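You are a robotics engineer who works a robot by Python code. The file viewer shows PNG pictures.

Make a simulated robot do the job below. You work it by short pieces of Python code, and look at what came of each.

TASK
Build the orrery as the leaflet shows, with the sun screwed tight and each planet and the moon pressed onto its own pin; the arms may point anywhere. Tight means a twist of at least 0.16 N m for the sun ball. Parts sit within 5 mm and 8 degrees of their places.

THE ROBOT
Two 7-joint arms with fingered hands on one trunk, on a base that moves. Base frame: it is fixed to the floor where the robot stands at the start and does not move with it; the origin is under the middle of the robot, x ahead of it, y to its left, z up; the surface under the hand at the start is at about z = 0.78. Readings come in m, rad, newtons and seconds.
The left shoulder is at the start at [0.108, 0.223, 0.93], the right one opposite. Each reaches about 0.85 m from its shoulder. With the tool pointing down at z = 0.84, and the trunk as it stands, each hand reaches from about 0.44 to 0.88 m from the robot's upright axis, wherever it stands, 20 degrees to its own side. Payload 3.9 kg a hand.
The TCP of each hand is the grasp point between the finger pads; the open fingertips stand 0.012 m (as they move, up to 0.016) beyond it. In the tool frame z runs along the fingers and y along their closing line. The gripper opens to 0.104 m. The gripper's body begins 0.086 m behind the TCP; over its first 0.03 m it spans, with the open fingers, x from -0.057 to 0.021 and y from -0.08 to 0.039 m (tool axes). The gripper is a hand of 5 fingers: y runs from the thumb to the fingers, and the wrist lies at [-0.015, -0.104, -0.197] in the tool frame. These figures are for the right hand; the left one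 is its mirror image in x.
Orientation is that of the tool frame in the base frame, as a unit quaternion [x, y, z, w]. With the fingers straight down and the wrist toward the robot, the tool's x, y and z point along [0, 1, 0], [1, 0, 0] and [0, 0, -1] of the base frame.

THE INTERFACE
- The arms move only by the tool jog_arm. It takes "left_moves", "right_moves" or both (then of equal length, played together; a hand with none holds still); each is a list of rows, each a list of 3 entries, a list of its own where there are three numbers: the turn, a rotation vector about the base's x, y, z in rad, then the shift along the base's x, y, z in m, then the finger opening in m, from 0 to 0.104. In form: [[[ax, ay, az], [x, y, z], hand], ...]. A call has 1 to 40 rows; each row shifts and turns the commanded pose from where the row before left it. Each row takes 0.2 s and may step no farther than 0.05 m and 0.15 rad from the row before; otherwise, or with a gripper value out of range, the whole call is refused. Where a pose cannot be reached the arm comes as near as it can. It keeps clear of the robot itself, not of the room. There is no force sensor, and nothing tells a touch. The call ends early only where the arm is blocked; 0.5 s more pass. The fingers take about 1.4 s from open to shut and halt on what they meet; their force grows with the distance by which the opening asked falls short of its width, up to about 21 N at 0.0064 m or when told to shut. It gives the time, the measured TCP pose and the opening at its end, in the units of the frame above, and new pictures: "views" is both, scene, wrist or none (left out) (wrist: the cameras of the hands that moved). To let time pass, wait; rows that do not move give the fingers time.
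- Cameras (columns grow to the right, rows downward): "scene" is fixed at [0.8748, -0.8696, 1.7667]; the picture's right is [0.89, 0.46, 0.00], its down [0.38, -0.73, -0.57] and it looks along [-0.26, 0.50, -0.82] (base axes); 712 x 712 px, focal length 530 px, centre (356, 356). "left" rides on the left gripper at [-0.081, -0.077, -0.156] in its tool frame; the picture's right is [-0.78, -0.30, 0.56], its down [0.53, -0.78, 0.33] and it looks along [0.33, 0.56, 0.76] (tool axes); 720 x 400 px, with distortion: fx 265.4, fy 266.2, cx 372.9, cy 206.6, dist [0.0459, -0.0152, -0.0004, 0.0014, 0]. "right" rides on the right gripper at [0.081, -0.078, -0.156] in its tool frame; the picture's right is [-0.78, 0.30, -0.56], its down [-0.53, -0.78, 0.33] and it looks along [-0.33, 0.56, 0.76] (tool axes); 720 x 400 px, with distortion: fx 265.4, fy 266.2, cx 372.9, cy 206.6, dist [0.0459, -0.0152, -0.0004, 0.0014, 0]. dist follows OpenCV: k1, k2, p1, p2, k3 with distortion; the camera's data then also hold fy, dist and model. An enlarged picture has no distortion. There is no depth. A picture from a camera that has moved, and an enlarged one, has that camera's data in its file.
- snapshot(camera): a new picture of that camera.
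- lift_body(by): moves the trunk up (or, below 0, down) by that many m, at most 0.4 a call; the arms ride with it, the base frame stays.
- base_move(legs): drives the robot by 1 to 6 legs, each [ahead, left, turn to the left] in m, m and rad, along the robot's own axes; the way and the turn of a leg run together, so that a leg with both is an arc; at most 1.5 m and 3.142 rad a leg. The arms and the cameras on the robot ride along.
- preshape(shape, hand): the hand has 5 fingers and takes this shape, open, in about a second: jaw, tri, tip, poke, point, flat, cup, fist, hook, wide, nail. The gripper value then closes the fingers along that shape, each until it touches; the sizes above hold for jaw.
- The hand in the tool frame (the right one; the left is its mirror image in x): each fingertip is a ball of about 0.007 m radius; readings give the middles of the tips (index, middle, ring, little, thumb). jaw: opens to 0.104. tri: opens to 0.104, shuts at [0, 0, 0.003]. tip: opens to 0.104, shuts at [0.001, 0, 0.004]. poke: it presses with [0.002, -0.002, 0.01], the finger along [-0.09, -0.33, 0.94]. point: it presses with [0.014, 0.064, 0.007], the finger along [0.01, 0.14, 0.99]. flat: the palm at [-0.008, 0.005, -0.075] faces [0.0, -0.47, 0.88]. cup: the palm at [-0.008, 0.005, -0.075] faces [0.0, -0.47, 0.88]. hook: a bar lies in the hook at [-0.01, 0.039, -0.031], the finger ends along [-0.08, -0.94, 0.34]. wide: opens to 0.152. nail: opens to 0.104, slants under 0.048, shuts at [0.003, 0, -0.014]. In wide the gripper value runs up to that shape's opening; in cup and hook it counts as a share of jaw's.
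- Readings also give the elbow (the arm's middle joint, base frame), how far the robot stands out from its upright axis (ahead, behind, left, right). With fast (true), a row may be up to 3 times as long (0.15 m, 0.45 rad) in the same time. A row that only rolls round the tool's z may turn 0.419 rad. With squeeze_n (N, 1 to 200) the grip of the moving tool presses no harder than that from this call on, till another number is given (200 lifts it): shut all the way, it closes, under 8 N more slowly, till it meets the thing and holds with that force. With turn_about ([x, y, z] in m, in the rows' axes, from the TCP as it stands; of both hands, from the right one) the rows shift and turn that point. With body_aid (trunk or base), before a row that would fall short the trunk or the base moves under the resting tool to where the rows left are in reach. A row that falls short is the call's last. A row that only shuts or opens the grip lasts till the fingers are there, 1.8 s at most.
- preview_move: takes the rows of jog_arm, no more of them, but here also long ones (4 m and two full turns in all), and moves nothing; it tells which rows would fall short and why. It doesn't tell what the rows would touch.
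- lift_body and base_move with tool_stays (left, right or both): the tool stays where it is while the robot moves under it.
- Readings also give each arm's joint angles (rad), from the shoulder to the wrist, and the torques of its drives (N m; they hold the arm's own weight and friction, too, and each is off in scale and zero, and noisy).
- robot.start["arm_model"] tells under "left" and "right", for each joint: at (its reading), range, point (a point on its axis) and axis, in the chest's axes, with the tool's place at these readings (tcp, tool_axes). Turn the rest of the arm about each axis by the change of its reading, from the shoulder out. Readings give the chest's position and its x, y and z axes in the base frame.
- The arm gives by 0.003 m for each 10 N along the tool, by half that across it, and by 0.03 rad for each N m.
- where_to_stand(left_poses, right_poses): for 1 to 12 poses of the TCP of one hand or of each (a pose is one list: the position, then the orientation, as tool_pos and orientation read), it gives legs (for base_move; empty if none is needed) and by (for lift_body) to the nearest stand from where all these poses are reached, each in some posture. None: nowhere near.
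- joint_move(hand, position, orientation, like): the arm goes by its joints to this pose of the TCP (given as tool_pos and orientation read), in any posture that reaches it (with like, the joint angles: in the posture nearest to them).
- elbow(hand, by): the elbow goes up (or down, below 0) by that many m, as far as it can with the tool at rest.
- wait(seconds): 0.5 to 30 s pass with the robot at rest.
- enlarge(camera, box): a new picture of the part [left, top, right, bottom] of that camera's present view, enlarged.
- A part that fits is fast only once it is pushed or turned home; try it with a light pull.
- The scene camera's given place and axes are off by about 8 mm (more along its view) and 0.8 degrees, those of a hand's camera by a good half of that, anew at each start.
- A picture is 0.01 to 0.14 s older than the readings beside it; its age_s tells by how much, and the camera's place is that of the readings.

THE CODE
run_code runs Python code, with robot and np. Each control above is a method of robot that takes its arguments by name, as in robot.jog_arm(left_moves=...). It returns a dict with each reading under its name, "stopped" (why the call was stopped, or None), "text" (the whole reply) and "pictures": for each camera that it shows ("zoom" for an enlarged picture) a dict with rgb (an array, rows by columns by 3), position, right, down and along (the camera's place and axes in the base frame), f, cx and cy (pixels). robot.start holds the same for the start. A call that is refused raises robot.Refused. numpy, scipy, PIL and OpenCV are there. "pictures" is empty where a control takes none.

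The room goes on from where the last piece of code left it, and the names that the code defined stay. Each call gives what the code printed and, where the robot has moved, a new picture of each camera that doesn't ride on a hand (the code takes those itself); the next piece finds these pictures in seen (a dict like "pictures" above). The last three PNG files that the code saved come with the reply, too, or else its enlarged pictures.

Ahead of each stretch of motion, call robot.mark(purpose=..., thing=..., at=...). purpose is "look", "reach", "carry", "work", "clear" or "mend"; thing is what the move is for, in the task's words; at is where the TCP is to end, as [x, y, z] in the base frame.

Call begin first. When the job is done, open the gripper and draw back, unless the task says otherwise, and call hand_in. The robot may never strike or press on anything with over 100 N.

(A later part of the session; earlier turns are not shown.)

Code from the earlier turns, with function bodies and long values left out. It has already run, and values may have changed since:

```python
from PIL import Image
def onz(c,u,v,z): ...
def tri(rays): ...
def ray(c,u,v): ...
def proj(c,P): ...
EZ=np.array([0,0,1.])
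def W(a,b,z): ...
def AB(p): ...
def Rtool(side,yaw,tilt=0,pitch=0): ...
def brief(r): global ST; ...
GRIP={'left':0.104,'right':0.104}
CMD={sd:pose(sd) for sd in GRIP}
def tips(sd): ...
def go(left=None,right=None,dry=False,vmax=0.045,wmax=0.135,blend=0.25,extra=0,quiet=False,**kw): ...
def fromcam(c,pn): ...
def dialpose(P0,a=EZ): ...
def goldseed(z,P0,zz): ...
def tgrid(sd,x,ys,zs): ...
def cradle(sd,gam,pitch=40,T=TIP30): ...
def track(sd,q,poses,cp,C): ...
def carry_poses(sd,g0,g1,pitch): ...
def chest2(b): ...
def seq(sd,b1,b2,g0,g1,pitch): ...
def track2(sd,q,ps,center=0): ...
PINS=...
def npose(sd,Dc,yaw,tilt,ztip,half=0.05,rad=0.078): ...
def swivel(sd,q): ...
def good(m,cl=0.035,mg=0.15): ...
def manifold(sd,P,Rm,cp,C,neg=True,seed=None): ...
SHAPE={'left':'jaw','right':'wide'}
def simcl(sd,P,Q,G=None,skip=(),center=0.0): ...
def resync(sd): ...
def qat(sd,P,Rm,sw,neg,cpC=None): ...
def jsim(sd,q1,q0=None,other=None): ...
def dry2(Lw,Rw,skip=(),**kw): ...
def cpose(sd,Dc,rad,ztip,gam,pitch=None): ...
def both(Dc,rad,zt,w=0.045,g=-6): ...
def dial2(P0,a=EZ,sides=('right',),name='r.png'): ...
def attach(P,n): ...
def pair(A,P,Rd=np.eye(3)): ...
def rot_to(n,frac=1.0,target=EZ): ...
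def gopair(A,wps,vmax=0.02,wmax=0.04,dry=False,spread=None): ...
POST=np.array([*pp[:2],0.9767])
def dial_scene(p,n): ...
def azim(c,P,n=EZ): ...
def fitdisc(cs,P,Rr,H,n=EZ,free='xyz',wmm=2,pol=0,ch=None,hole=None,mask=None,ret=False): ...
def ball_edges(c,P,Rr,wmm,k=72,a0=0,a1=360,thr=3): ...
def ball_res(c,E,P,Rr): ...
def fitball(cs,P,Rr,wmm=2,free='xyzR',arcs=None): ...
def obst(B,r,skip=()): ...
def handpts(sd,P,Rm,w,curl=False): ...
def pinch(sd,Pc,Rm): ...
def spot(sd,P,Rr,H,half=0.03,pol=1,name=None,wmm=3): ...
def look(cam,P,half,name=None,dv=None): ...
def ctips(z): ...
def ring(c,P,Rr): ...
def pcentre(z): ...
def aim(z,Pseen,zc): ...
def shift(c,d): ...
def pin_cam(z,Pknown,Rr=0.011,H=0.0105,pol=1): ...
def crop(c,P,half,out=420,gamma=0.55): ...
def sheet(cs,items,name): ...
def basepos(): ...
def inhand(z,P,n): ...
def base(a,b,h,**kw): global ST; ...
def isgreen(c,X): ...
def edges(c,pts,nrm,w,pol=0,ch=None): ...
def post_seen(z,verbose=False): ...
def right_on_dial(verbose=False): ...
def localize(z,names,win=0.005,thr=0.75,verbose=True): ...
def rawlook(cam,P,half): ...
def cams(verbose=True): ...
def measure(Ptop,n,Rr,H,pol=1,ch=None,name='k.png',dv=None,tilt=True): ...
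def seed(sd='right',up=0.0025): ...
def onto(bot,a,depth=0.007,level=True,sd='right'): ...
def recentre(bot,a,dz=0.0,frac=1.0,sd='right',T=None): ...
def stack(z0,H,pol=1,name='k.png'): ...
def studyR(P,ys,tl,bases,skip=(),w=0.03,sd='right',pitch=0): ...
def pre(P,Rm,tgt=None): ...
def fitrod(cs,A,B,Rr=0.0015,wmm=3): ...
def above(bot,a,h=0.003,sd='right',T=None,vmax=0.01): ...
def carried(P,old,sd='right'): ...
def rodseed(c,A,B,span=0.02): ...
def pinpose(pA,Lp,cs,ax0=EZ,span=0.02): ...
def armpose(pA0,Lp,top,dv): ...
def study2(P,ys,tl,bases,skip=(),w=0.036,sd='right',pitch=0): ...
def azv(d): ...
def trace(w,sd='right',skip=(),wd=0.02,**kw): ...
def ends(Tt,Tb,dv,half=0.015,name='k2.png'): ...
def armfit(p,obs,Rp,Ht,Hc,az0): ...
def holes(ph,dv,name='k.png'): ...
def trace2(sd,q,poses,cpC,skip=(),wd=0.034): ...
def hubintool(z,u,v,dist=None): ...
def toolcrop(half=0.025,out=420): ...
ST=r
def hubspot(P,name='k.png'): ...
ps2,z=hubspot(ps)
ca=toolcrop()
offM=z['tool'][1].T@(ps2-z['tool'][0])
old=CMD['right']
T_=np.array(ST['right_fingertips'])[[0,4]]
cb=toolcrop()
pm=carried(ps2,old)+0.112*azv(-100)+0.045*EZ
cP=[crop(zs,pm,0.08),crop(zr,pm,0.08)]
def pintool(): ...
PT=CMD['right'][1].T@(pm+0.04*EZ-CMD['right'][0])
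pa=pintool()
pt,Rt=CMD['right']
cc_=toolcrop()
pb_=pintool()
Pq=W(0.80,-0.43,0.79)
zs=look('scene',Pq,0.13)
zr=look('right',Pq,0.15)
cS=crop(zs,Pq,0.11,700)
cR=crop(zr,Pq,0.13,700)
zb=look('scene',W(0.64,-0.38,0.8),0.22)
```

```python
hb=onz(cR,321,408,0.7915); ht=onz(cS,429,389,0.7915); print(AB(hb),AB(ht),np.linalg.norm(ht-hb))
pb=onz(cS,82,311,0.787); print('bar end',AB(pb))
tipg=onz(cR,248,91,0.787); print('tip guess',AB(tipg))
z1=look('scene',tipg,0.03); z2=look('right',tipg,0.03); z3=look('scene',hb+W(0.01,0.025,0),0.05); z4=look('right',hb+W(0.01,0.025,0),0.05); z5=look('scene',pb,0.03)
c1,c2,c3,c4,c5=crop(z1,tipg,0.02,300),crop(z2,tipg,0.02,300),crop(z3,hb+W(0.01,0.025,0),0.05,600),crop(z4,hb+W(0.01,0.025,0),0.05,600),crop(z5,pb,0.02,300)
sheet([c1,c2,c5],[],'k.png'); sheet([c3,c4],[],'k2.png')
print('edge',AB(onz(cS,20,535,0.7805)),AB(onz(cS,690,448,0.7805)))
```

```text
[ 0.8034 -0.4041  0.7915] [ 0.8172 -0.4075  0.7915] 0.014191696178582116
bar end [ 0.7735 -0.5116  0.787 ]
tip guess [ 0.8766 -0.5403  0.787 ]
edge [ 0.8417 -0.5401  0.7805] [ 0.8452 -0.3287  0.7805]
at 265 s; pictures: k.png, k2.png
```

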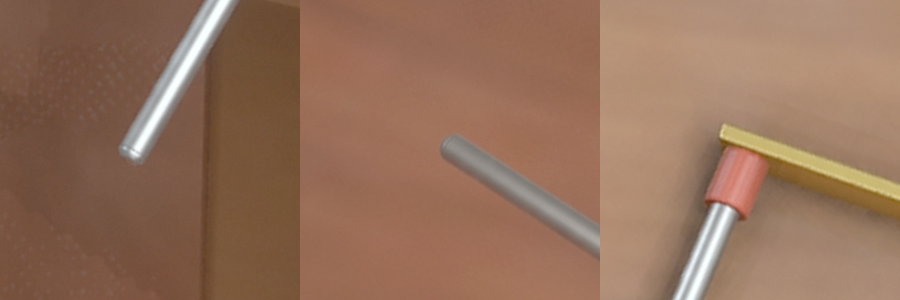

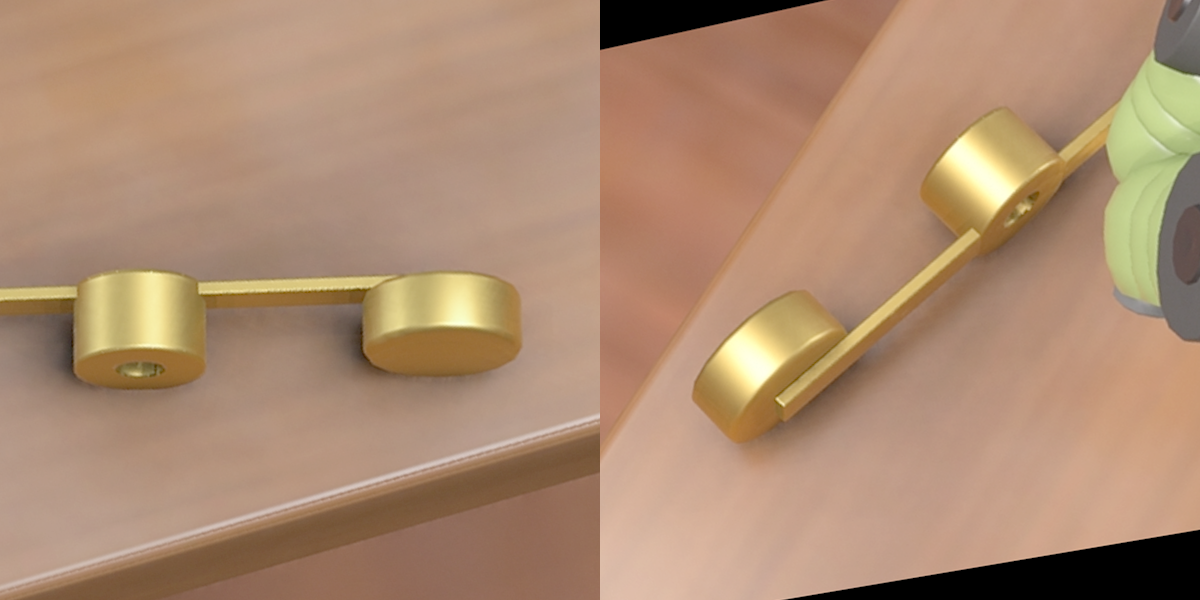

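```python
tipP,e=tri([ray(c1,131,154),ray(c2,151,147)]); print(AB(tipP),e)
hb=onz(c4,421,210,0.7915); ht=onz(c3,140,369,0.7915); print(AB(hb),AB(ht))
hc=(hb+ht)/2
for zz in (0.784,0.786,0.788): q=onz(c5,139,152,zz); print(zz,AB(q),np.linalg.norm(q-tipP),np.linalg.norm(q-hb), np.degrees(np.arccos((tipP-q)@(hb-q)/np.linalg.norm(tipP-q)/np.linalg.norm(hb-q))))
print('cw top centre',AB(onz(c3,442,350,0.794)))
for pt_ in (0,20,40):
  for y in (-14,):
    for tl in (0,15):
        print('pitch',pt_,'tilt',tl,end=' '); study2(np.array([*hc[:2],0.7915]),[y,-104],tl,[(basepos()[0],basepos()[1],0)],pitch=pt_)
for pt_ in (-15,-30):
    print('pitch',pt_,end=' '); study2(np.array([*hc[:2],0.7915]),[-14],0,[(basepos()[0],basepos()[1],0)],pitch=pt_)
print(robot.start['text'][:3000])
```

```text
[ 0.8773 -0.5426  0.7849] [np.float64(0.0001260814842244225), np.float64(0.00012608148422437447)]
[ 0.8037 -0.4033  0.7915] [ 0.817  -0.408   0.7915]
0.784 [ 0.7728 -0.5131  0.784 ] 0.10859362251445469 0.11423932320928107 90.09052615739972
0.786 [ 0.7736 -0.513   0.786 ] 0.1079036656934837 0.11386594808374371 90.63828719920849
0.788 [ 0.7743 -0.5129  0.788 ] 0.10725167991353515 0.11353140910607136 91.15314130421349
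cw top centre [ 0.8298 -0.3595  0.794 ]
pitch 0 tilt 0 (np.float64(0.17488211198205206), np.float64(-0.06232637410195631), 0) | y-14 h95Bjupi cl77 sw42 [[-10, 41], [171, 175]] | y-104 h97 -
pitch 0 tilt 15 (np.float64(0.17488211198205206), np.float64(-0.06232637410195631), 0) | y-14 h89Bjupi cl78 sw128 [[-16, 43], [127, 172]] | y-104 h76 -
pitch 20 tilt 0 (np.float64(0.17488211198205206), np.float64(-0.06232637410195631), 0) | y-14 h117 - | y-104 h93 -
pitch 20 tilt 15 (np.float64(0.17488211198205206), np.float64(-0.06232637410195631), 0) | y-14 h116 - | y-104 h70Bjupi cl57 sw48 [[-179, -151], [-28, 47], [160, 176]]
pitch 40 tilt 0 (np.float64(0.17488211198205206), np.float64(-0.06232637410195631), 0) | y-14 h121 - | y-104 h84 -
pitch 40 tilt 15 (np.float64(0.17488211198205206), np.float64(-0.06232637410195631), 0) | y-14 h121 - | y-104 h63Beart cl62 sw47 [[-176, -167], [-17, 47], [155, 179]]
pitch -15 (np.float64(0.17488211198205206), np.float64(-0.06232637410195631), 0) | y-14 h68Bjupi cl57 sw42 [[4, 42]]
pitch -30 (np.float64(0.17488211198205206), np.float64(-0.06232637410195631), 0) | y-14 h28Bjupi cl25 sw41 [[31, 40]]
clock: 0.0
left_tool_pos: [0.503, -0.0282, 1.0636]
left_orientation: [0.707, 0.707, 0.0, -0.002]
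left_width: 0.1038
left_shape: jaw
left_fingertips: [[-0.0063, 0.058, 0.0033], [0.0114, 0.0588, 0.004], [0.0279, 0.0599, -0.0001], [0.0428, 0.0566, -0.0191], [0.0008, -0.059, 0.0022]]
left_joint angles: [2.436, 0.119, -1.087, 1.449, 1.365, -2.012, 1.251]
left_joint torques: [13.61, 1.93, 4.92, -2.01, -0.61, 0.23, 0.07]
left_elbow: [0.3904, 0.244, 1.0989]
right_tool_pos: [0.3029, -0.4004, 1.0897]
right_orientation: [0.707, 0.707, -0.001, -0.001]
right_width: 0.1034
right_shape: jaw
right_fingertips: [[0.0063, 0.0581, 0.0034], [-0.0113, 0.0591, 0.0045], [-0.0276, 0.0592, 0.0003], [-0.0424, 0.0577, -0.0187], [-0.0002, -0.0594, 0.0016]]
right_joint angles: [0.702, 1.855, 0.862, 1.831, 2.014, -2.004, 0.522]
right_joint torques: [0.34, 11.81, 3.46, -1.6, -0.14, 0.59, 0.04]
right_elbow: [0.0807, -0.5321, 1.0324]
trunk travel left (down, up): [-0.075, 0.316]
robot x, y, heading: [0.0003, -0.0022, 0.002]
stands out: [0.579, 0.452, 0.314, 0.607]
chest position: [0.0722, -0.0009, 0.9431]
chest axes: [[0.9378, 0.0007, -0.3472], [0.0, 1.0, 0.002], [0.3472, -0.0019, 0.9378]]
at 265 s; pictures: none, as the robot has not moved
```

```python
robot.mark(purpose='mend',thing='Mars arm',at=[float(x) for x in hc+W(0.0,0,0.01)])
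r=robot.preshape(shape='tri',hand='right'); brief(r); SHAPE['right']='tri'; GRIP['right']=r['right_width']
print(np.array(r['right_fingertips']))
zs=look('scene',CMD['right'][0],0.09); zr=look('right',CMD['right'][0],0.09)
sheet([crop(zs,CMD['right'][0]+0.02*EZ,0.08,500),crop(zr,CMD['right'][0]+0.0*EZ,0.08,500)],[],'k.png')
```

```text
t 265.6 stopped None base [ 0.175 -0.062] h -0.2 chest [ 0.147 -0.062  1.262]
 left tcp [0.6696 0.1326 1.1454] w 0.0453 elbow [0.3  0.45 1.19] cl 0.110 q [ 0.89  1.17 -0.8   1.87  2.07 -0.59 -0.71]
 right tcp [ 0.7721 -0.3671  0.9197] w 0.0955 elbow [ 0.45 -0.48  1.24] cl 0.109 q [ 1.52  0.68 -2.03  1.48  0.75 -1.2   2.52]
[[ 0.0068  0.0512  0.005 ]
 [-0.0086  0.0545  0.0041]
 [-0.0255 -0.0063 -0.0562]
 [-0.0359 -0.0084 -0.0629]
 [ 0.0006 -0.056   0.0021]]
at 266 s; pictures: scene, k.png
```

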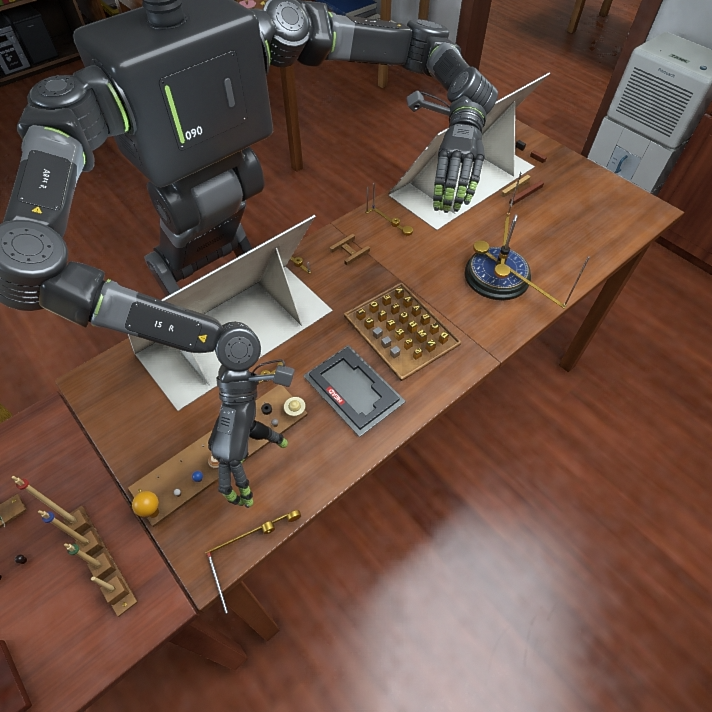

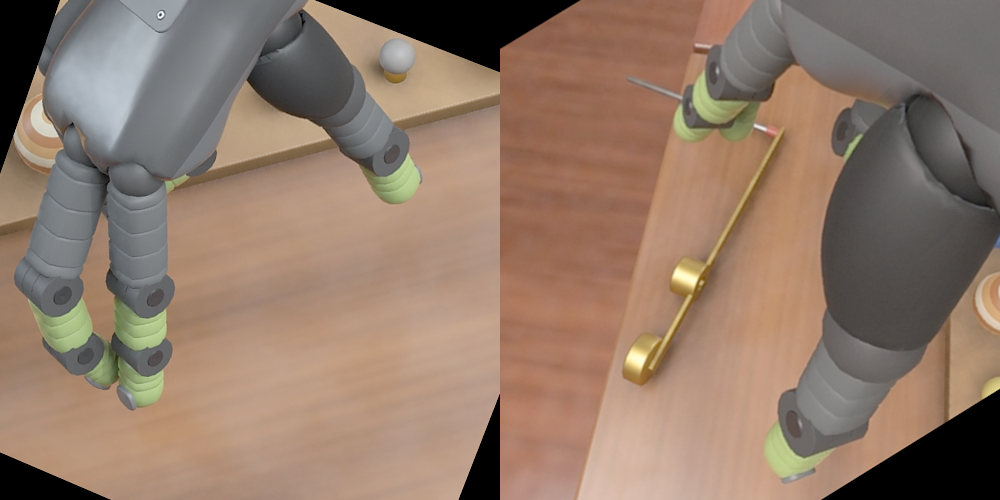

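```python
ub=hb-onz(c5,139,152,0.786); ub[2]=0; ub/=np.linalg.norm(ub); uu=np.cross(ub,EZ); yawT=np.degrees(np.arctan2(*AB(uu)[[1,0]])); print(yawT)
ZT=0.7805
piv=hc-0.0069*uu; piv[2]=ZT
RT=Rtool('right',yawT,0)
def tcp_for(u,zf,yf=0.0272): return piv+u*uu+zf*EZ-RT@np.array([-0.001,yf,0.004])
w=[(tcp_for(0.026,0.085),Rtool('right',yawT-12,5),0.05),(tcp_for(0.028,0.036),RT,0.04)]
trace(w+[(tcp_for(0.026,0.017),RT)],wd=0.04,vmax=0.03,wmax=0.12)
r=go(right=w,vmax=0.03,wmax=0.12,extra=1)
print(np.array(ST['right_fingertips']))
def tipview(P,half=0.045,name='k.png',items=()):
    zs=look('scene',P,half); zr=look('right',P,half*1.1); cs_=[crop(zs,P,half,560),crop(zr,P,half,560)]
    sheet(cs_,list(items),name); return cs_,zr
cs_,zr=tipview(hc+0.01*EZ,items=[hb,ht]+list(tips('right')[[0,1,4]]))
```

```text
-15.329166553792174
[ 0.776 -0.373  0.919] True [ 1.52  0.69 -2.04  1.45  0.77 -1.14  2.43] [ 0.45 -0.48  1.24] 0.111@13 0.120 Bjupiter
[ 0.783 -0.382  0.916] True [ 1.53  0.7  -2.06  1.41  0.78 -1.05  2.28] [ 0.45 -0.48  1.24] 0.113@13 0.129 Bjupiter
[ 0.789 -0.389  0.91 ] True [ 1.53  0.7  -2.08  1.36  0.81 -0.96  2.13] [ 0.45 -0.48  1.24] 0.115@13 0.137 Bjupiter
[ 0.794 -0.394  0.902] True [ 1.53  0.69 -2.1   1.3   0.84 -0.87  1.98] [ 0.45 -0.48  1.24] 0.116@13 0.134 Bjupiter
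[ 0.798 -0.399  0.892] True [ 1.52  0.68 -2.12  1.24  0.89 -0.78  1.81] [ 0.45 -0.48  1.24] 0.115@12 0.129 Bjupiter
[ 0.801 -0.402  0.88 ] True [ 1.51  0.66 -2.15  1.17  0.96 -0.7   1.64] [ 0.45 -0.47  1.24] 0.113@12 0.124 Bjupiter
[ 0.803 -0.403  0.867] True [ 1.49  0.63 -2.17  1.1   1.04 -0.62  1.47] [ 0.46 -0.46  1.23] 0.109@12 0.119 Bjupiter
[ 0.804 -0.403  0.84 ] True [ 1.43  0.59 -2.19  1.01  1.07 -0.53  1.33] [ 0.46 -0.45  1.21] 0.097@12 0.111 Bjupiter
[ 0.805 -0.403  0.816] True [ 1.38  0.55 -2.2   0.92  1.12 -0.46  1.22] [ 0.46 -0.44  1.2 ] 0.082@11 0.102 Bjupiter
[ 0.803 -0.403  0.802] True [ 1.34  0.53 -2.2   0.88  1.11 -0.44  1.23] [ 0.46 -0.44  1.19] 0.073@11 0.093 Bjupiter
t 270.3
 right [ 0.8046 -0.4038  0.8191] w 0.0581 err mm [-0.1 -0.7 -1.4] deg [-0.1 -0.1 -0.1] el [ 0.46 -0.45  1.19] cl 0.081 q [ 1.36  0.58 -2.13  0.95  1.06 -0.49  1.22]
[[ 0.009   0.0551  0.0035]
 [-0.0097  0.0284  0.004 ]
 [-0.0258 -0.0062 -0.0547]
 [-0.0357 -0.0077 -0.0621]
 [ 0.0003 -0.0294  0.0031]]
at 270 s; pictures: scene, k.png
```

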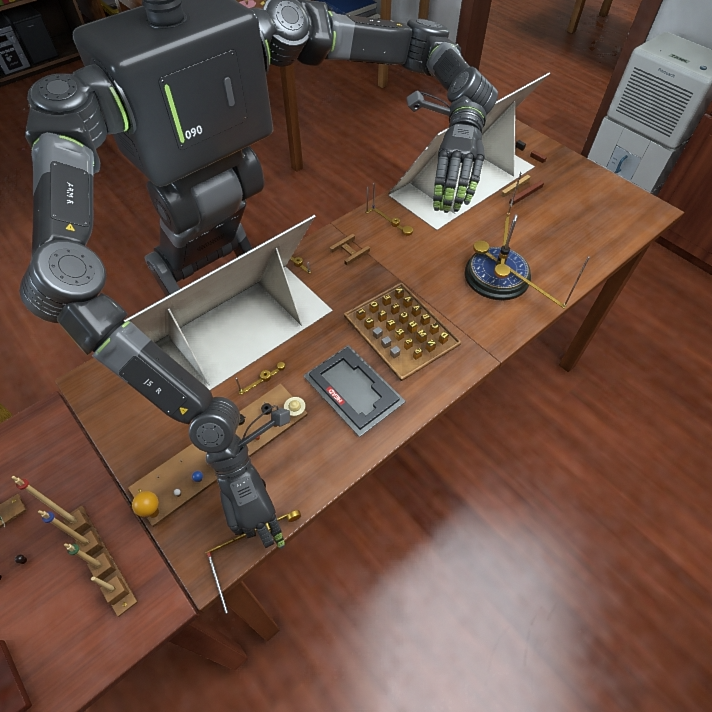

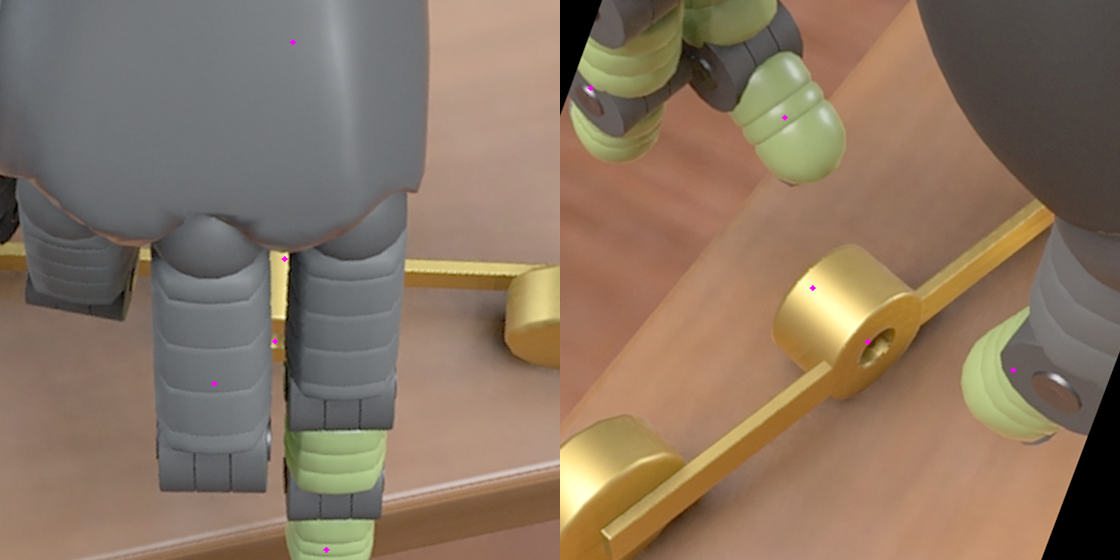

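```python
Tm=np.array(ST['right_fingertips'])[1]
def tcp_m(u,zf): return piv+u*uu+zf*EZ-RT@Tm
r=go(right=[(tcp_m(0.0255,0.028),RT),(tcp_m(0.0245,0.0183),RT)],vmax=0.008,blend=0)
print(np.array(ST['right_fingertips'])[[0,1,4]])
cs_,zr=tipview(hc+0.005*EZ,half=0.035,items=[hb,ht]+list(tips('right')[[1]]))
m=ctips(zr)[1]-piv; print('middle tip u %.4f side %.4f z %.4f'%(m@uu,m@ub,m[2]))
```

```text
t 272.4
 right [ 0.8033 -0.3934  0.8021] w 0.0405 err mm [ 0.8  0.  -0.7] deg [-0.1 -0.1 -0.1] el [ 0.46 -0.44  1.18] cl 0.070 q [ 1.32  0.55 -2.12  0.92  1.01 -0.49  1.27]
[[ 0.0076  0.0269  0.0043]
 [-0.0088  0.027   0.0037]
 [ 0.     -0.0276  0.0033]]
middle tip u 0.0229 side 0.0022 z 0.0175
at 272 s; pictures: scene, k.png
```

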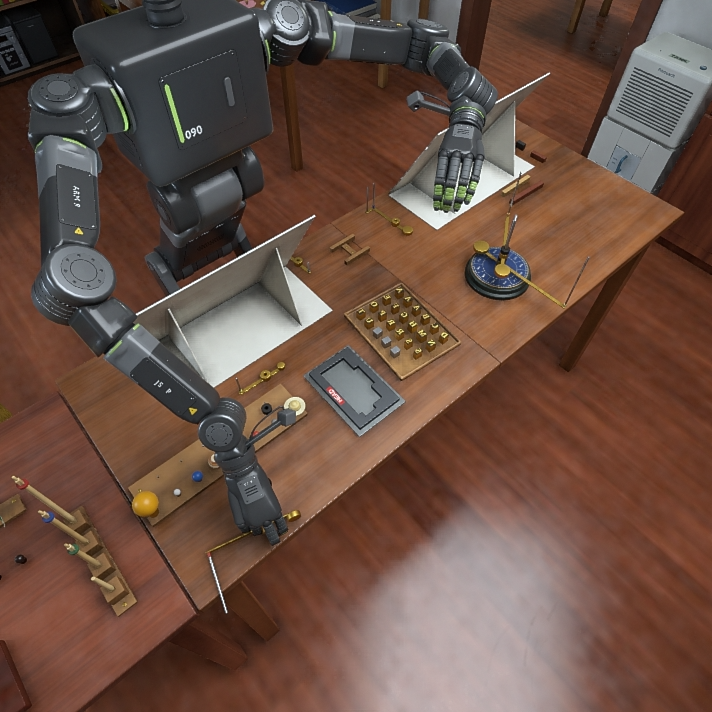

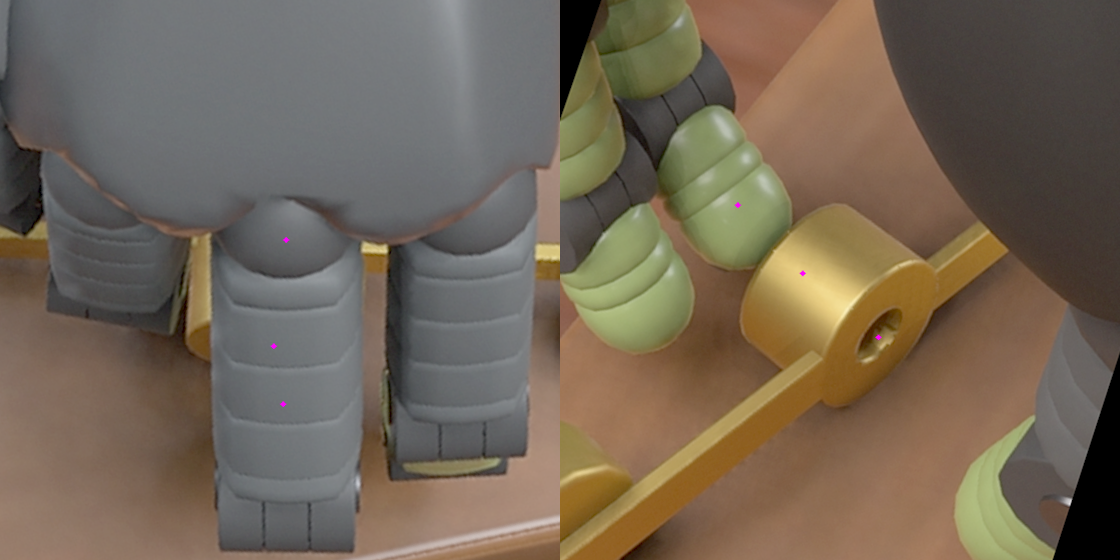

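```python
pt,Rt=CMD['right']
arc=[(pt+(0.0272*np.cos(np.radians(t))-0.0229)*uu+(0.0272*np.sin(np.radians(t))-0.0178)*EZ,Rt) for t in (42,55,68,80,90)]
r=go(right=arc,vmax=0.003,blend=0,extra=2)
cs_,zr=tipview(hc+0.005*EZ-0.01*uu,half=0.04,items=[hb,ht]+list(tips('right')[[1]]))
zs=look('scene',Pq,0.14); sheet([crop(zs,Pq,0.12,600)],[],'k2.png')
```

```text
t 274.9
 right [ 0.7796 -0.3884  0.8109] w 0.0401 err mm [-0.8 -1.  -1.3] deg [-0.1 -0.2 -0.1] el [ 0.45 -0.46  1.2 ] cl 0.071 q [ 1.35  0.63 -2.1   1.1   0.86 -0.56  1.4 ]
at 275 s; pictures: scene, k.png, k2.png
```

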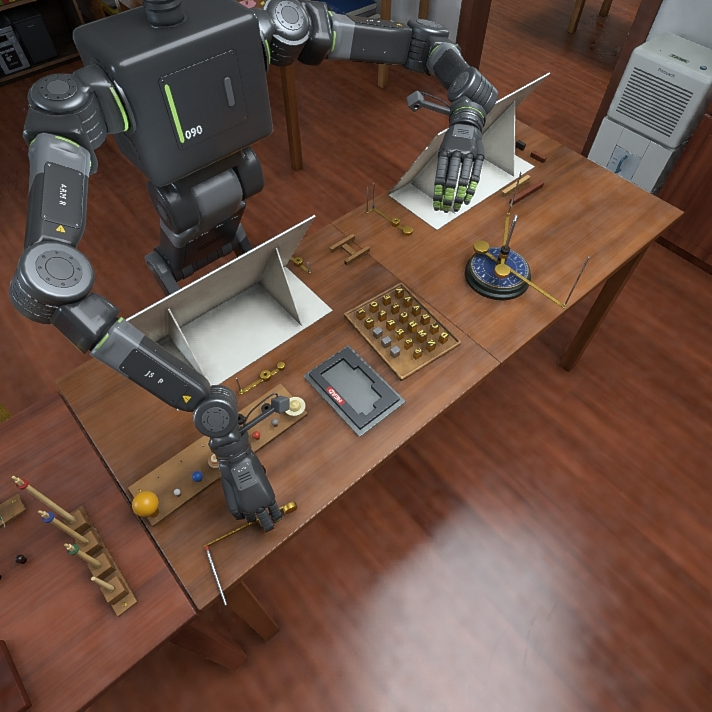

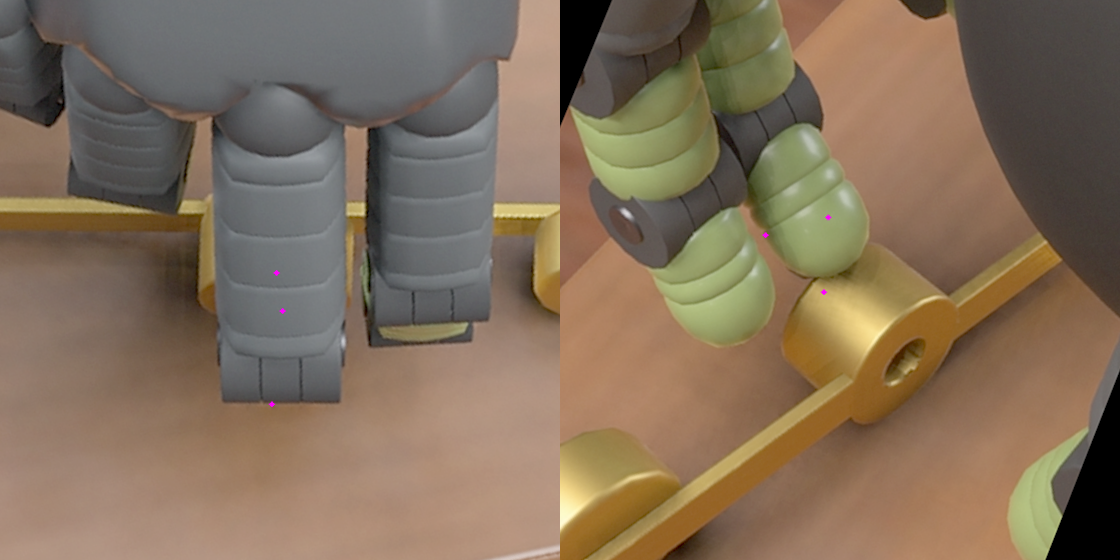

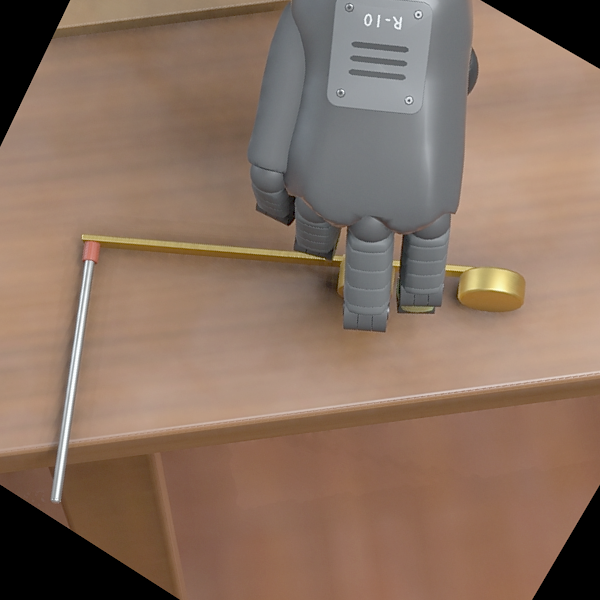

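```python
cS=crop(zs,Pq,0.12,600)
hb=onz(cs_[1],345,361,0.791); pe=onz(cS,91,241,0.7855); cwt=onz(cS,491,297,0.7935)
ub=hb-pe; ub[2]=0; ub/=np.linalg.norm(ub); uu=np.cross(ub,EZ); yawT=np.degrees(np.arctan2(*AB(uu)[[1,0]])); print(AB(hb),AB(pe),AB(cwt),yawT,(cwt-hb)@uu,(cwt-hb)@ub)
piv=np.array([*hb[:2],0.780]); RT=CMD['right'][1]
Tf=np.array(ST['right_fingertips']); Tm=(Tf[0]+Tf[1])/2; print(Tf[[0,1,4]])
bias=(zr['tool'][0]-CMD['right'][0]); print('cam-cmd',AB(bias))
m=ctips(zr)[1]-piv; print('middle tip u %.4f side %.4f z %.4f'%(m@uu,m@ub,m[2]))
b_=bias*[1,1,0]+np.array([0,0,-0.001])
def tcp_m(u,zf): return piv+u*uu+zf*EZ-RT@Tm-b_
pt,Rt=CMD['right']
r=go(right=[(pt+0.004*EZ,RT),(tcp_m(0.0025,0.032),RT),(tcp_m(0.0025,0.0278),RT)],vmax=0.005,blend=0)
cs_,zr=tipview(hb+0.008*EZ,half=0.03,items=[hb]+list(tips('right')[[0,1]]))
hb2=onz(zr,*proj(zr,hb),0.791)
for i in (0,1): m=ctips(zr)[i]-piv; print('tip u %.4f side %.4f z %.4f'%(m@uu,m@ub,m[2]))
```

```text
[ 0.7873 -0.3991  0.791 ] [ 0.761  -0.5095  0.7855] [ 0.8116 -0.3545  0.7935] -13.44601935356173 0.013263695429386118 0.04900459802346067
[[ 0.0076  0.0269  0.0043]
 [-0.0088  0.027   0.0037]
 [-0.0003 -0.0286  0.0028]]
cam-cmd [-0.0008  0.0013 -0.0005]
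middle tip u 0.0162 side 0.0012 z 0.0281
t 276.8
 right [ 0.7647 -0.3928  0.8138] w 0.0402 err mm [0.  0.5 1. ] deg [-0.1 -0.1 -0.1] el [ 0.44 -0.48  1.2 ] cl 0.070 q [ 1.38  0.68 -2.13  1.19  0.8  -0.57  1.48]
tip u 0.0032 side 0.0071 z 0.0286
tip u 0.0028 side -0.0093 z 0.0292
at 277 s; pictures: scene, k.png
```

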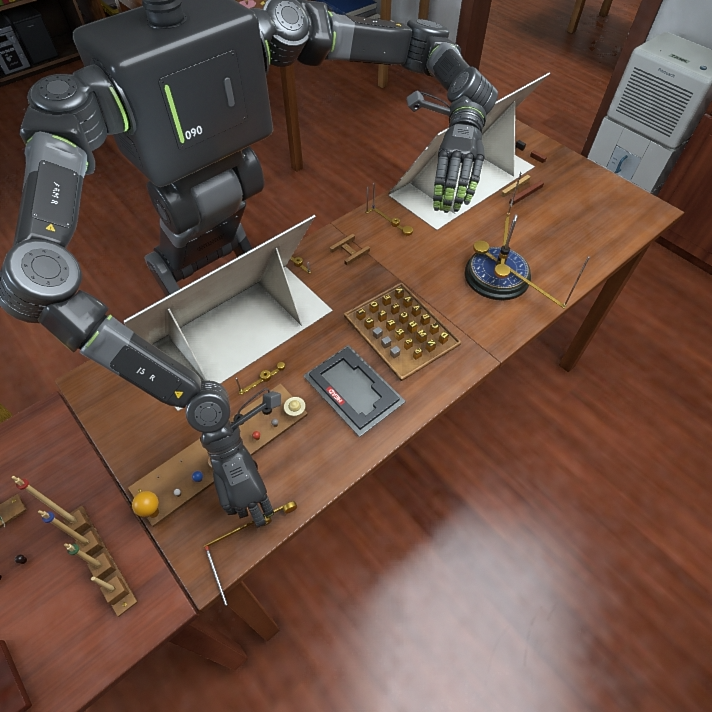

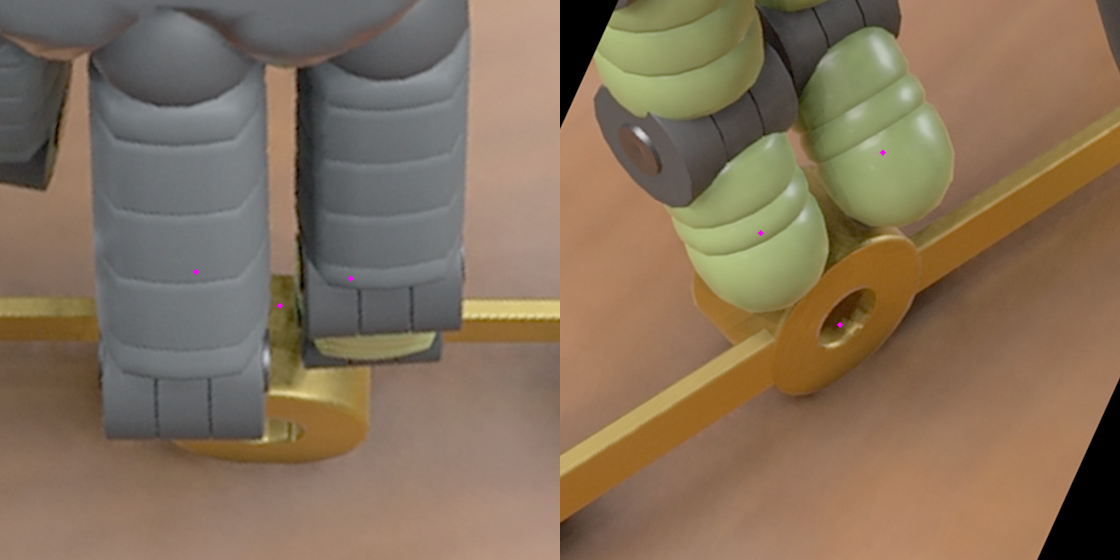

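```python
pt,Rt=CMD['right']; arc=[]
for t,dl in ((0,0.0018),(15,0.0018),(30,0.0015),(45,0.0007),(58,0.0)):
    th=np.radians(t); ub_,zb_=0.002+0.0062*th,0.0271-dl
    arc.append((pt+(ub_*np.cos(th)-zb_*np.sin(th)-0.002)*uu+(ub_*np.sin(th)+zb_*np.cos(th)-0.0271)*EZ,Rt))
print([AB(a_[0]-pt).round(4) for a_ in arc], obst(*handpts('right',arc[-1][0]-0.012*uu-0.01*EZ,Rt,0.04)))
r=go(right=arc,vmax=0.0025,blend=0,extra=1)
cs_,zr=tipview(hb+0.005*EZ-0.01*uu,half=0.035,items=[hb]+list(tips('right')[[0,1]]))
zs=look('scene',Pq,0.14); sheet([crop(zs,Pq,0.12,600)],[],'k2.png')
```

```text
[array([ 0.    ,  0.    , -0.0018]), array([-0.0049,  0.0012, -0.0017]), array([-0.01  ,  0.0024, -0.0023]), array([-0.0154,  0.0037, -0.0036]), array([-0.02  ,  0.0048, -0.0057])] (0.03594452276962297, 'Bjupiter')
t 279.6
 right [ 0.7448 -0.3889  0.8071] w 0.0400 err mm [ 0.2 -0.4  0. ] deg [-0.1 -0.1 -0.1] el [ 0.43 -0.49  1.2 ] cl 0.058 q [ 1.36  0.72 -2.11  1.28  0.69 -0.62  1.56]
at 280 s; pictures: scene, k.png, k2.png
```

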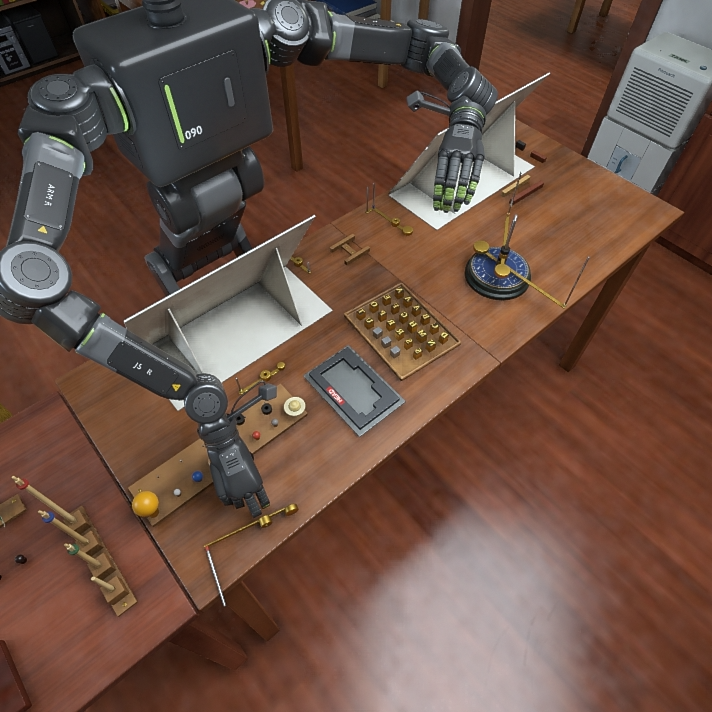

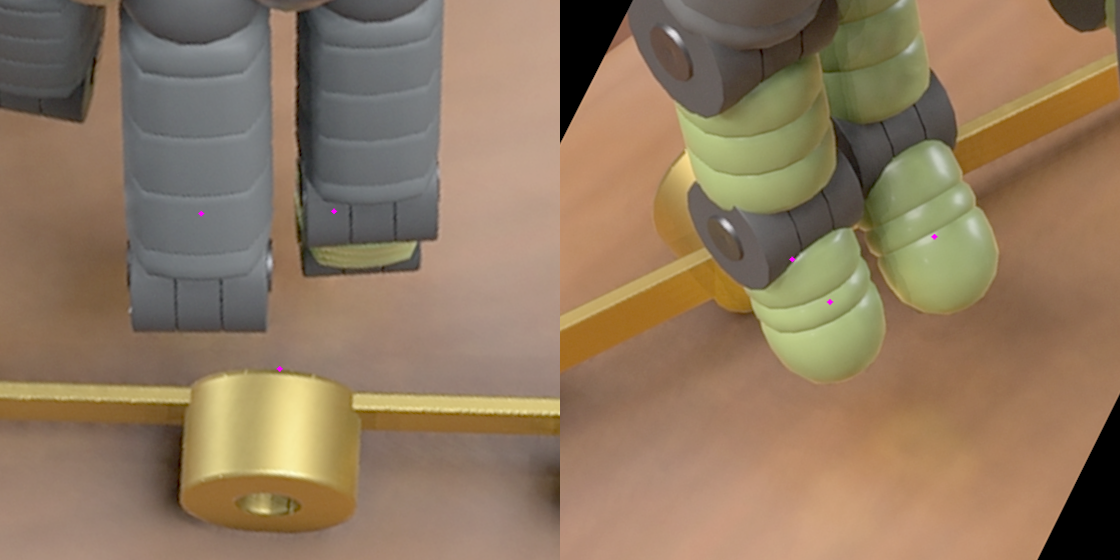

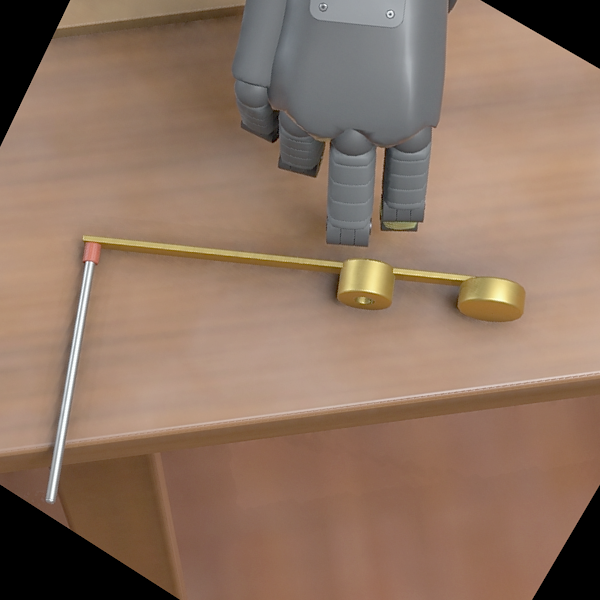

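```python
cS=crop(zs,Pq,0.12,600)
ht=onz(cs_[0],268,504,0.791); pe=onz(cS,92,242,0.7855); cwt=onz(cS,492,307,0.7935)
ub=cwt-ht; ub[2]=0; ub/=np.linalg.norm(ub); uu=np.cross(ub,EZ); hb=ht-0.0138*uu
ub=hb-pe; ub[2]=0; ub/=np.linalg.norm(ub); uu=np.cross(ub,EZ); hb=ht-0.0138*uu
print(AB(hb),np.degrees(np.arctan2(*AB(uu)[[1,0]])))
piv=np.array([*hb[:2],0.780]); pt,RT=CMD['right']
b_=np.array([0,0,0.0])
r=go(right=[(pt+0.011*EZ+0.003*uu,RT),(tcp_m(0.008,0.0335),RT),(tcp_m(0.0085,0.0295),RT)],vmax=0.007,blend=0)
cs_,zr=tipview(hb+0.008*EZ+0.005*uu,half=0.025,items=[hb,ht]+list(ctips(zr)[[0,1]]*0+tips('right')[[0,1]]))
for i in (0,1): m=ctips(zr)[i]-piv; print('tip u %.4f side %.4f z %.4f'%(m@uu,m@ub,m[2]))
```

```text
[ 0.7912 -0.4009  0.791 ] -15.38239259788501
t 281.8
 right [ 0.7726 -0.3959  0.8133] w 0.0400 err mm [-1.  -0.4 -0.2] deg [-0.1 -0.1 -0.1] el [ 0.45 -0.47  1.2 ] cl 0.073 q [ 1.38  0.65 -2.14  1.14  0.85 -0.55  1.44]
tip u 0.0083 side 0.0093 z 0.0284
tip u 0.0083 side -0.0074 z 0.0289
at 282 s; pictures: scene, k.png
```

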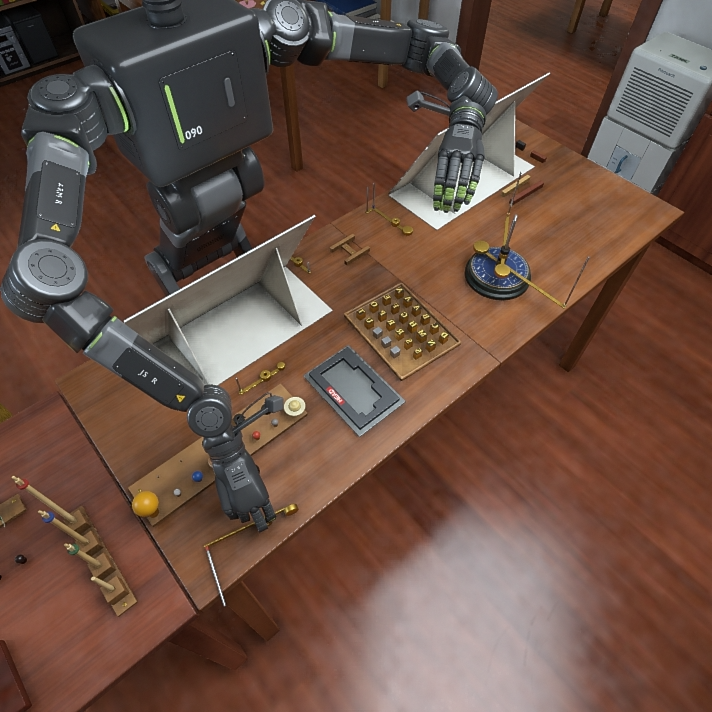

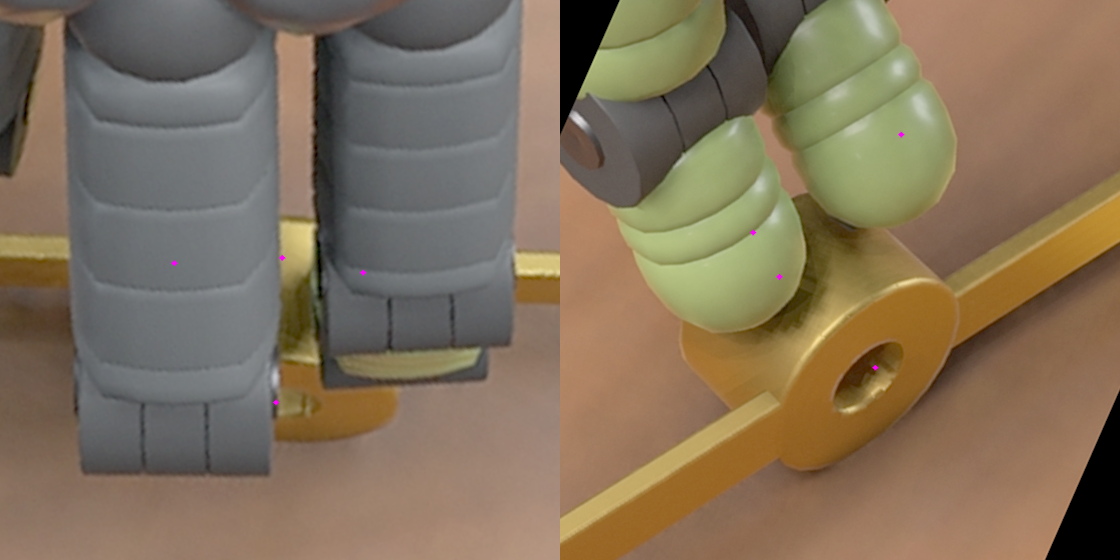

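```python
c_=cs_[1]; h_=onz(c_,308,378,0.791)
for zz in (0.807,0.809,0.811):
    print(zz,[[round(float((onz(c_,u,v,zz)-h_)@e_),4) for e_ in (uu,ub)] for u,v in ((164,250),(318,148))])
pt,Rt=CMD['right']; arc=[]; u0=0.007
for t,dl in ((0,0.0035),(15,0.0033),(30,0.0027),(45,0.0012),(56,0.0)):
    th=np.radians(t); ub_,zb_=u0+0.0062*th,0.0271-dl*0.8
    arc.append((pt+(ub_*np.cos(th)-zb_*np.sin(th)-u0)*uu+(ub_*np.sin(th)+zb_*np.cos(th)-0.0282)*EZ,Rt))
print([AB(a_[0]-pt).round(4) for a_ in arc])
r=go(right=arc[:1],vmax=0.0025,blend=0)
print(np.array(ST['right_fingertips'])[[0,1]])
cs_,zr=tipview(hb+0.008*EZ+0.005*uu,half=0.025,items=[hb,ht])
```

```text
0.807 [[0.0095, 0.0083], [0.0099, -0.0094]]
0.809 [[0.0082, 0.0093], [0.0085, -0.0082]]
0.811 [[0.0069, 0.0102], [0.0072, -0.0071]]
[array([ 0.    ,  0.    , -0.0039]), array([-0.0048,  0.0013, -0.0023]), array([-0.0102,  0.0028, -0.0015]), array([-0.0165,  0.0045, -0.0013]), array([-0.0214,  0.0059, -0.0022])]
t 282.3
 right [ 0.7749 -0.3954  0.8122] w 0.0399 err mm [1.3 0.1 2.6] deg [-0.  -0.6 -0.1] el [ 0.45 -0.47  1.2 ] cl 0.072 q [ 1.37  0.65 -2.14  1.13  0.84 -0.55  1.44]
[[ 0.0076  0.0269  0.0043]
 [-0.0097  0.0271  0.003 ]]
at 282 s; pictures: scene, k.png
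```

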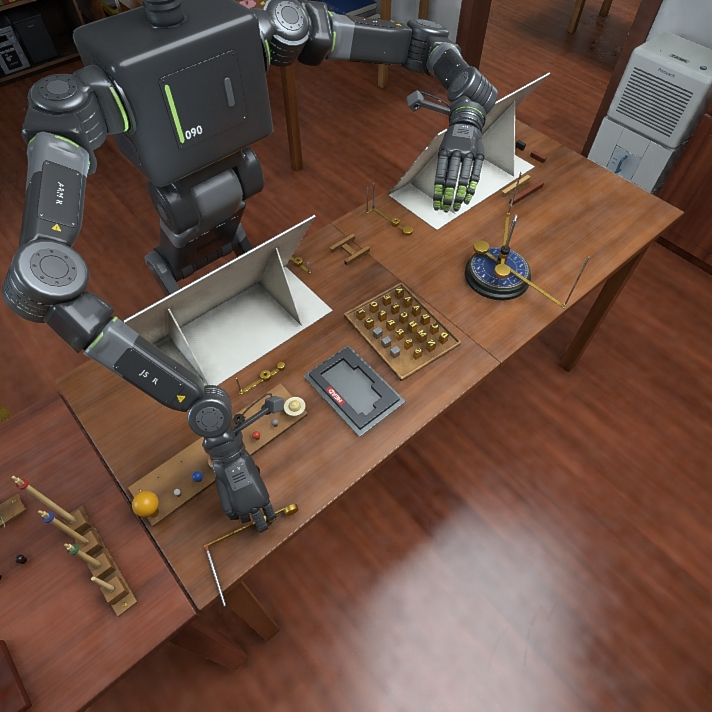

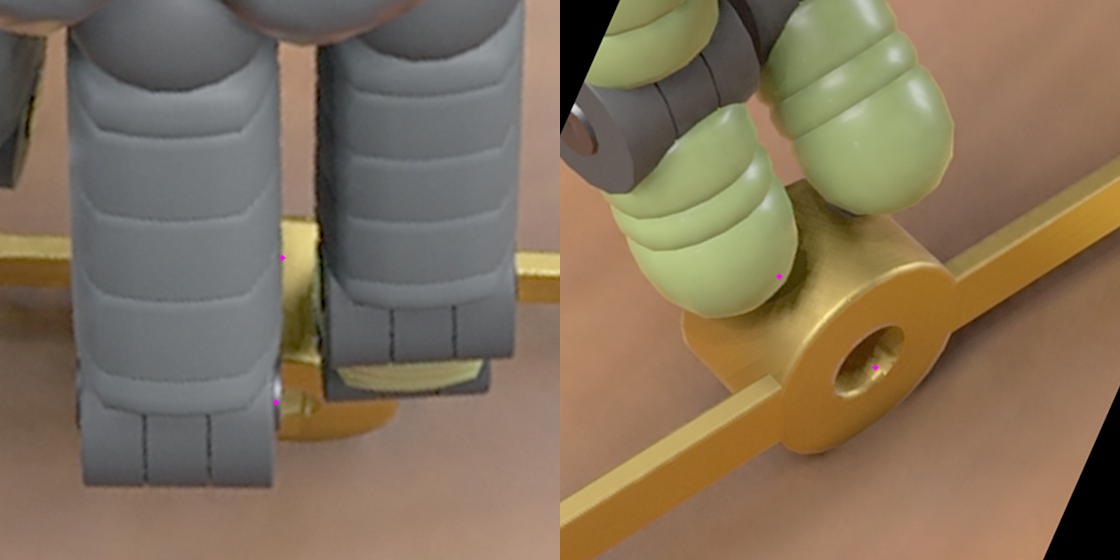

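```python
pt,RT=CMD['right']; Tm=np.array([-0.0088,0.027,0.0037])
b_=-0.0005*EZ
r=go(right=[(pt+0.0065*EZ,RT),(tcp_m(0.02,0.030),RT),(tcp_m(0.0245,0.02),RT),(tcp_m(0.024,0.0118),RT)],vmax=0.007,blend=0)
cs_,zr=tipview(ht+0.003*EZ,half=0.025,items=[hb,ht]+[ctips(zr)[1]*0+tips('right')[1]])
m=ctips(zr)[1]-piv; print('tip u %.4f side %.4f z %.4f'%(m@uu,m@ub,m[2]))
```

```text
t 284.5
 right [ 0.7909 -0.3912  0.7945] w 0.0400 err mm [ 0.3  0.5 -1.5] deg [ 0.1 -0.1 -0.1] el [ 0.46 -0.45  1.18] cl 0.066 q [ 1.32  0.57 -2.12  0.98  0.93 -0.5   1.35]
tip u 0.0264 side 0.0007 z 0.0109
at 284 s; pictures: scene, k.png
```

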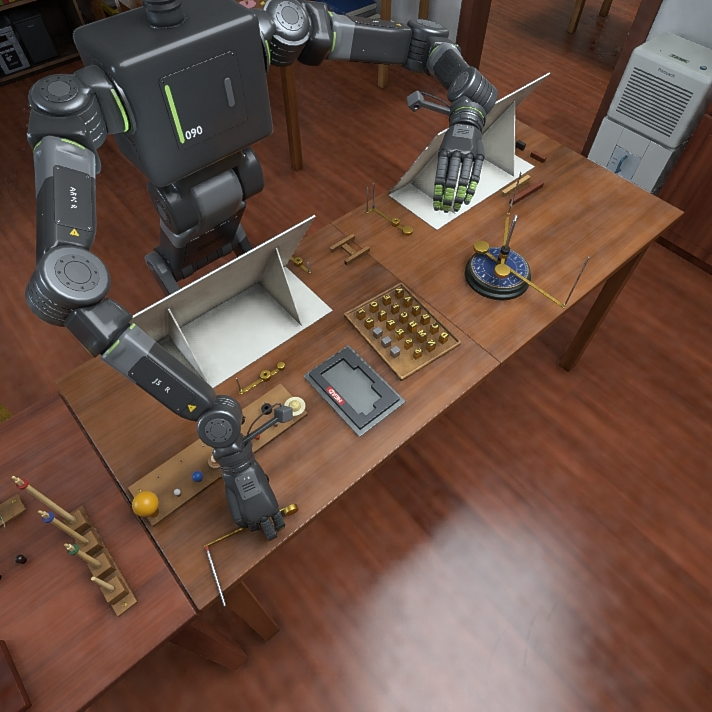

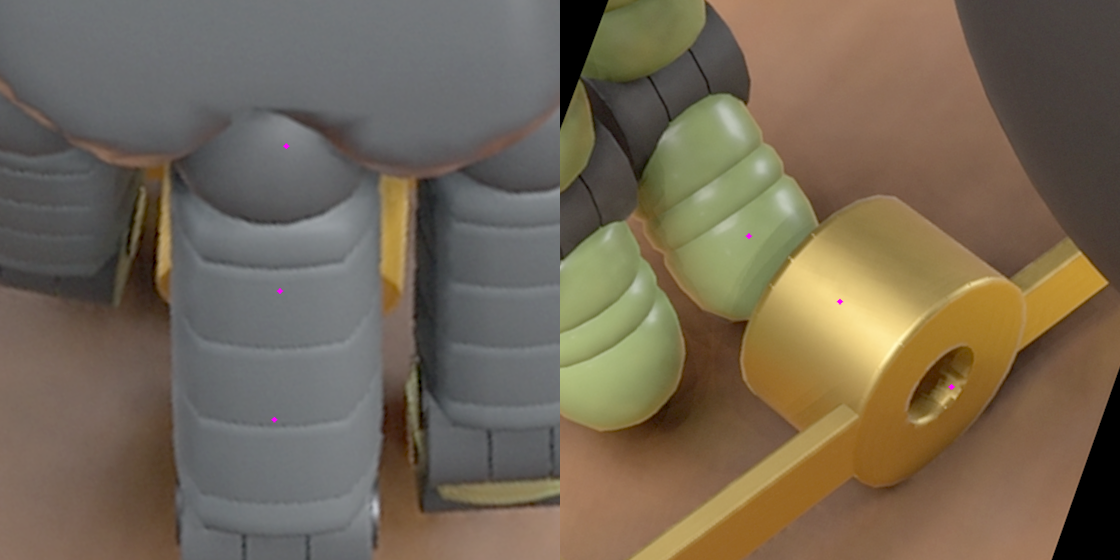

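```python
pt,Rt=CMD['right']
arc=[(pt+(u_-0.025)*uu+(z_-0.011)*EZ,Rt) for u_,z_ in ((0.0175,0.0115),(0.0135,0.0156),(0.008,0.0191),(0.0023,0.0213),(-0.001,0.0225))]
r=go(right=arc,vmax=0.0025,blend=0,extra=2)
cs_,zr=tipview(hb+0.005*EZ-0.005*uu,half=0.035,items=[hb]+list(tips('right')[[0,1]]))
zs=look('scene',Pq,0.14); sheet([crop(zs,Pq,0.12,600)],[],'k2.png')
```

```text
t 287.6
 right [ 0.7658 -0.3847  0.8063] w 0.0400 err mm [ 0.2  0.1 -1.2] deg [ 0.1 -0.1 -0.1] el [ 0.45 -0.47  1.2 ] cl 0.066 q [ 1.36  0.65 -2.13  1.18  0.78 -0.58  1.5 ]
at 288 s; pictures: scene, k.png, k2.png
```

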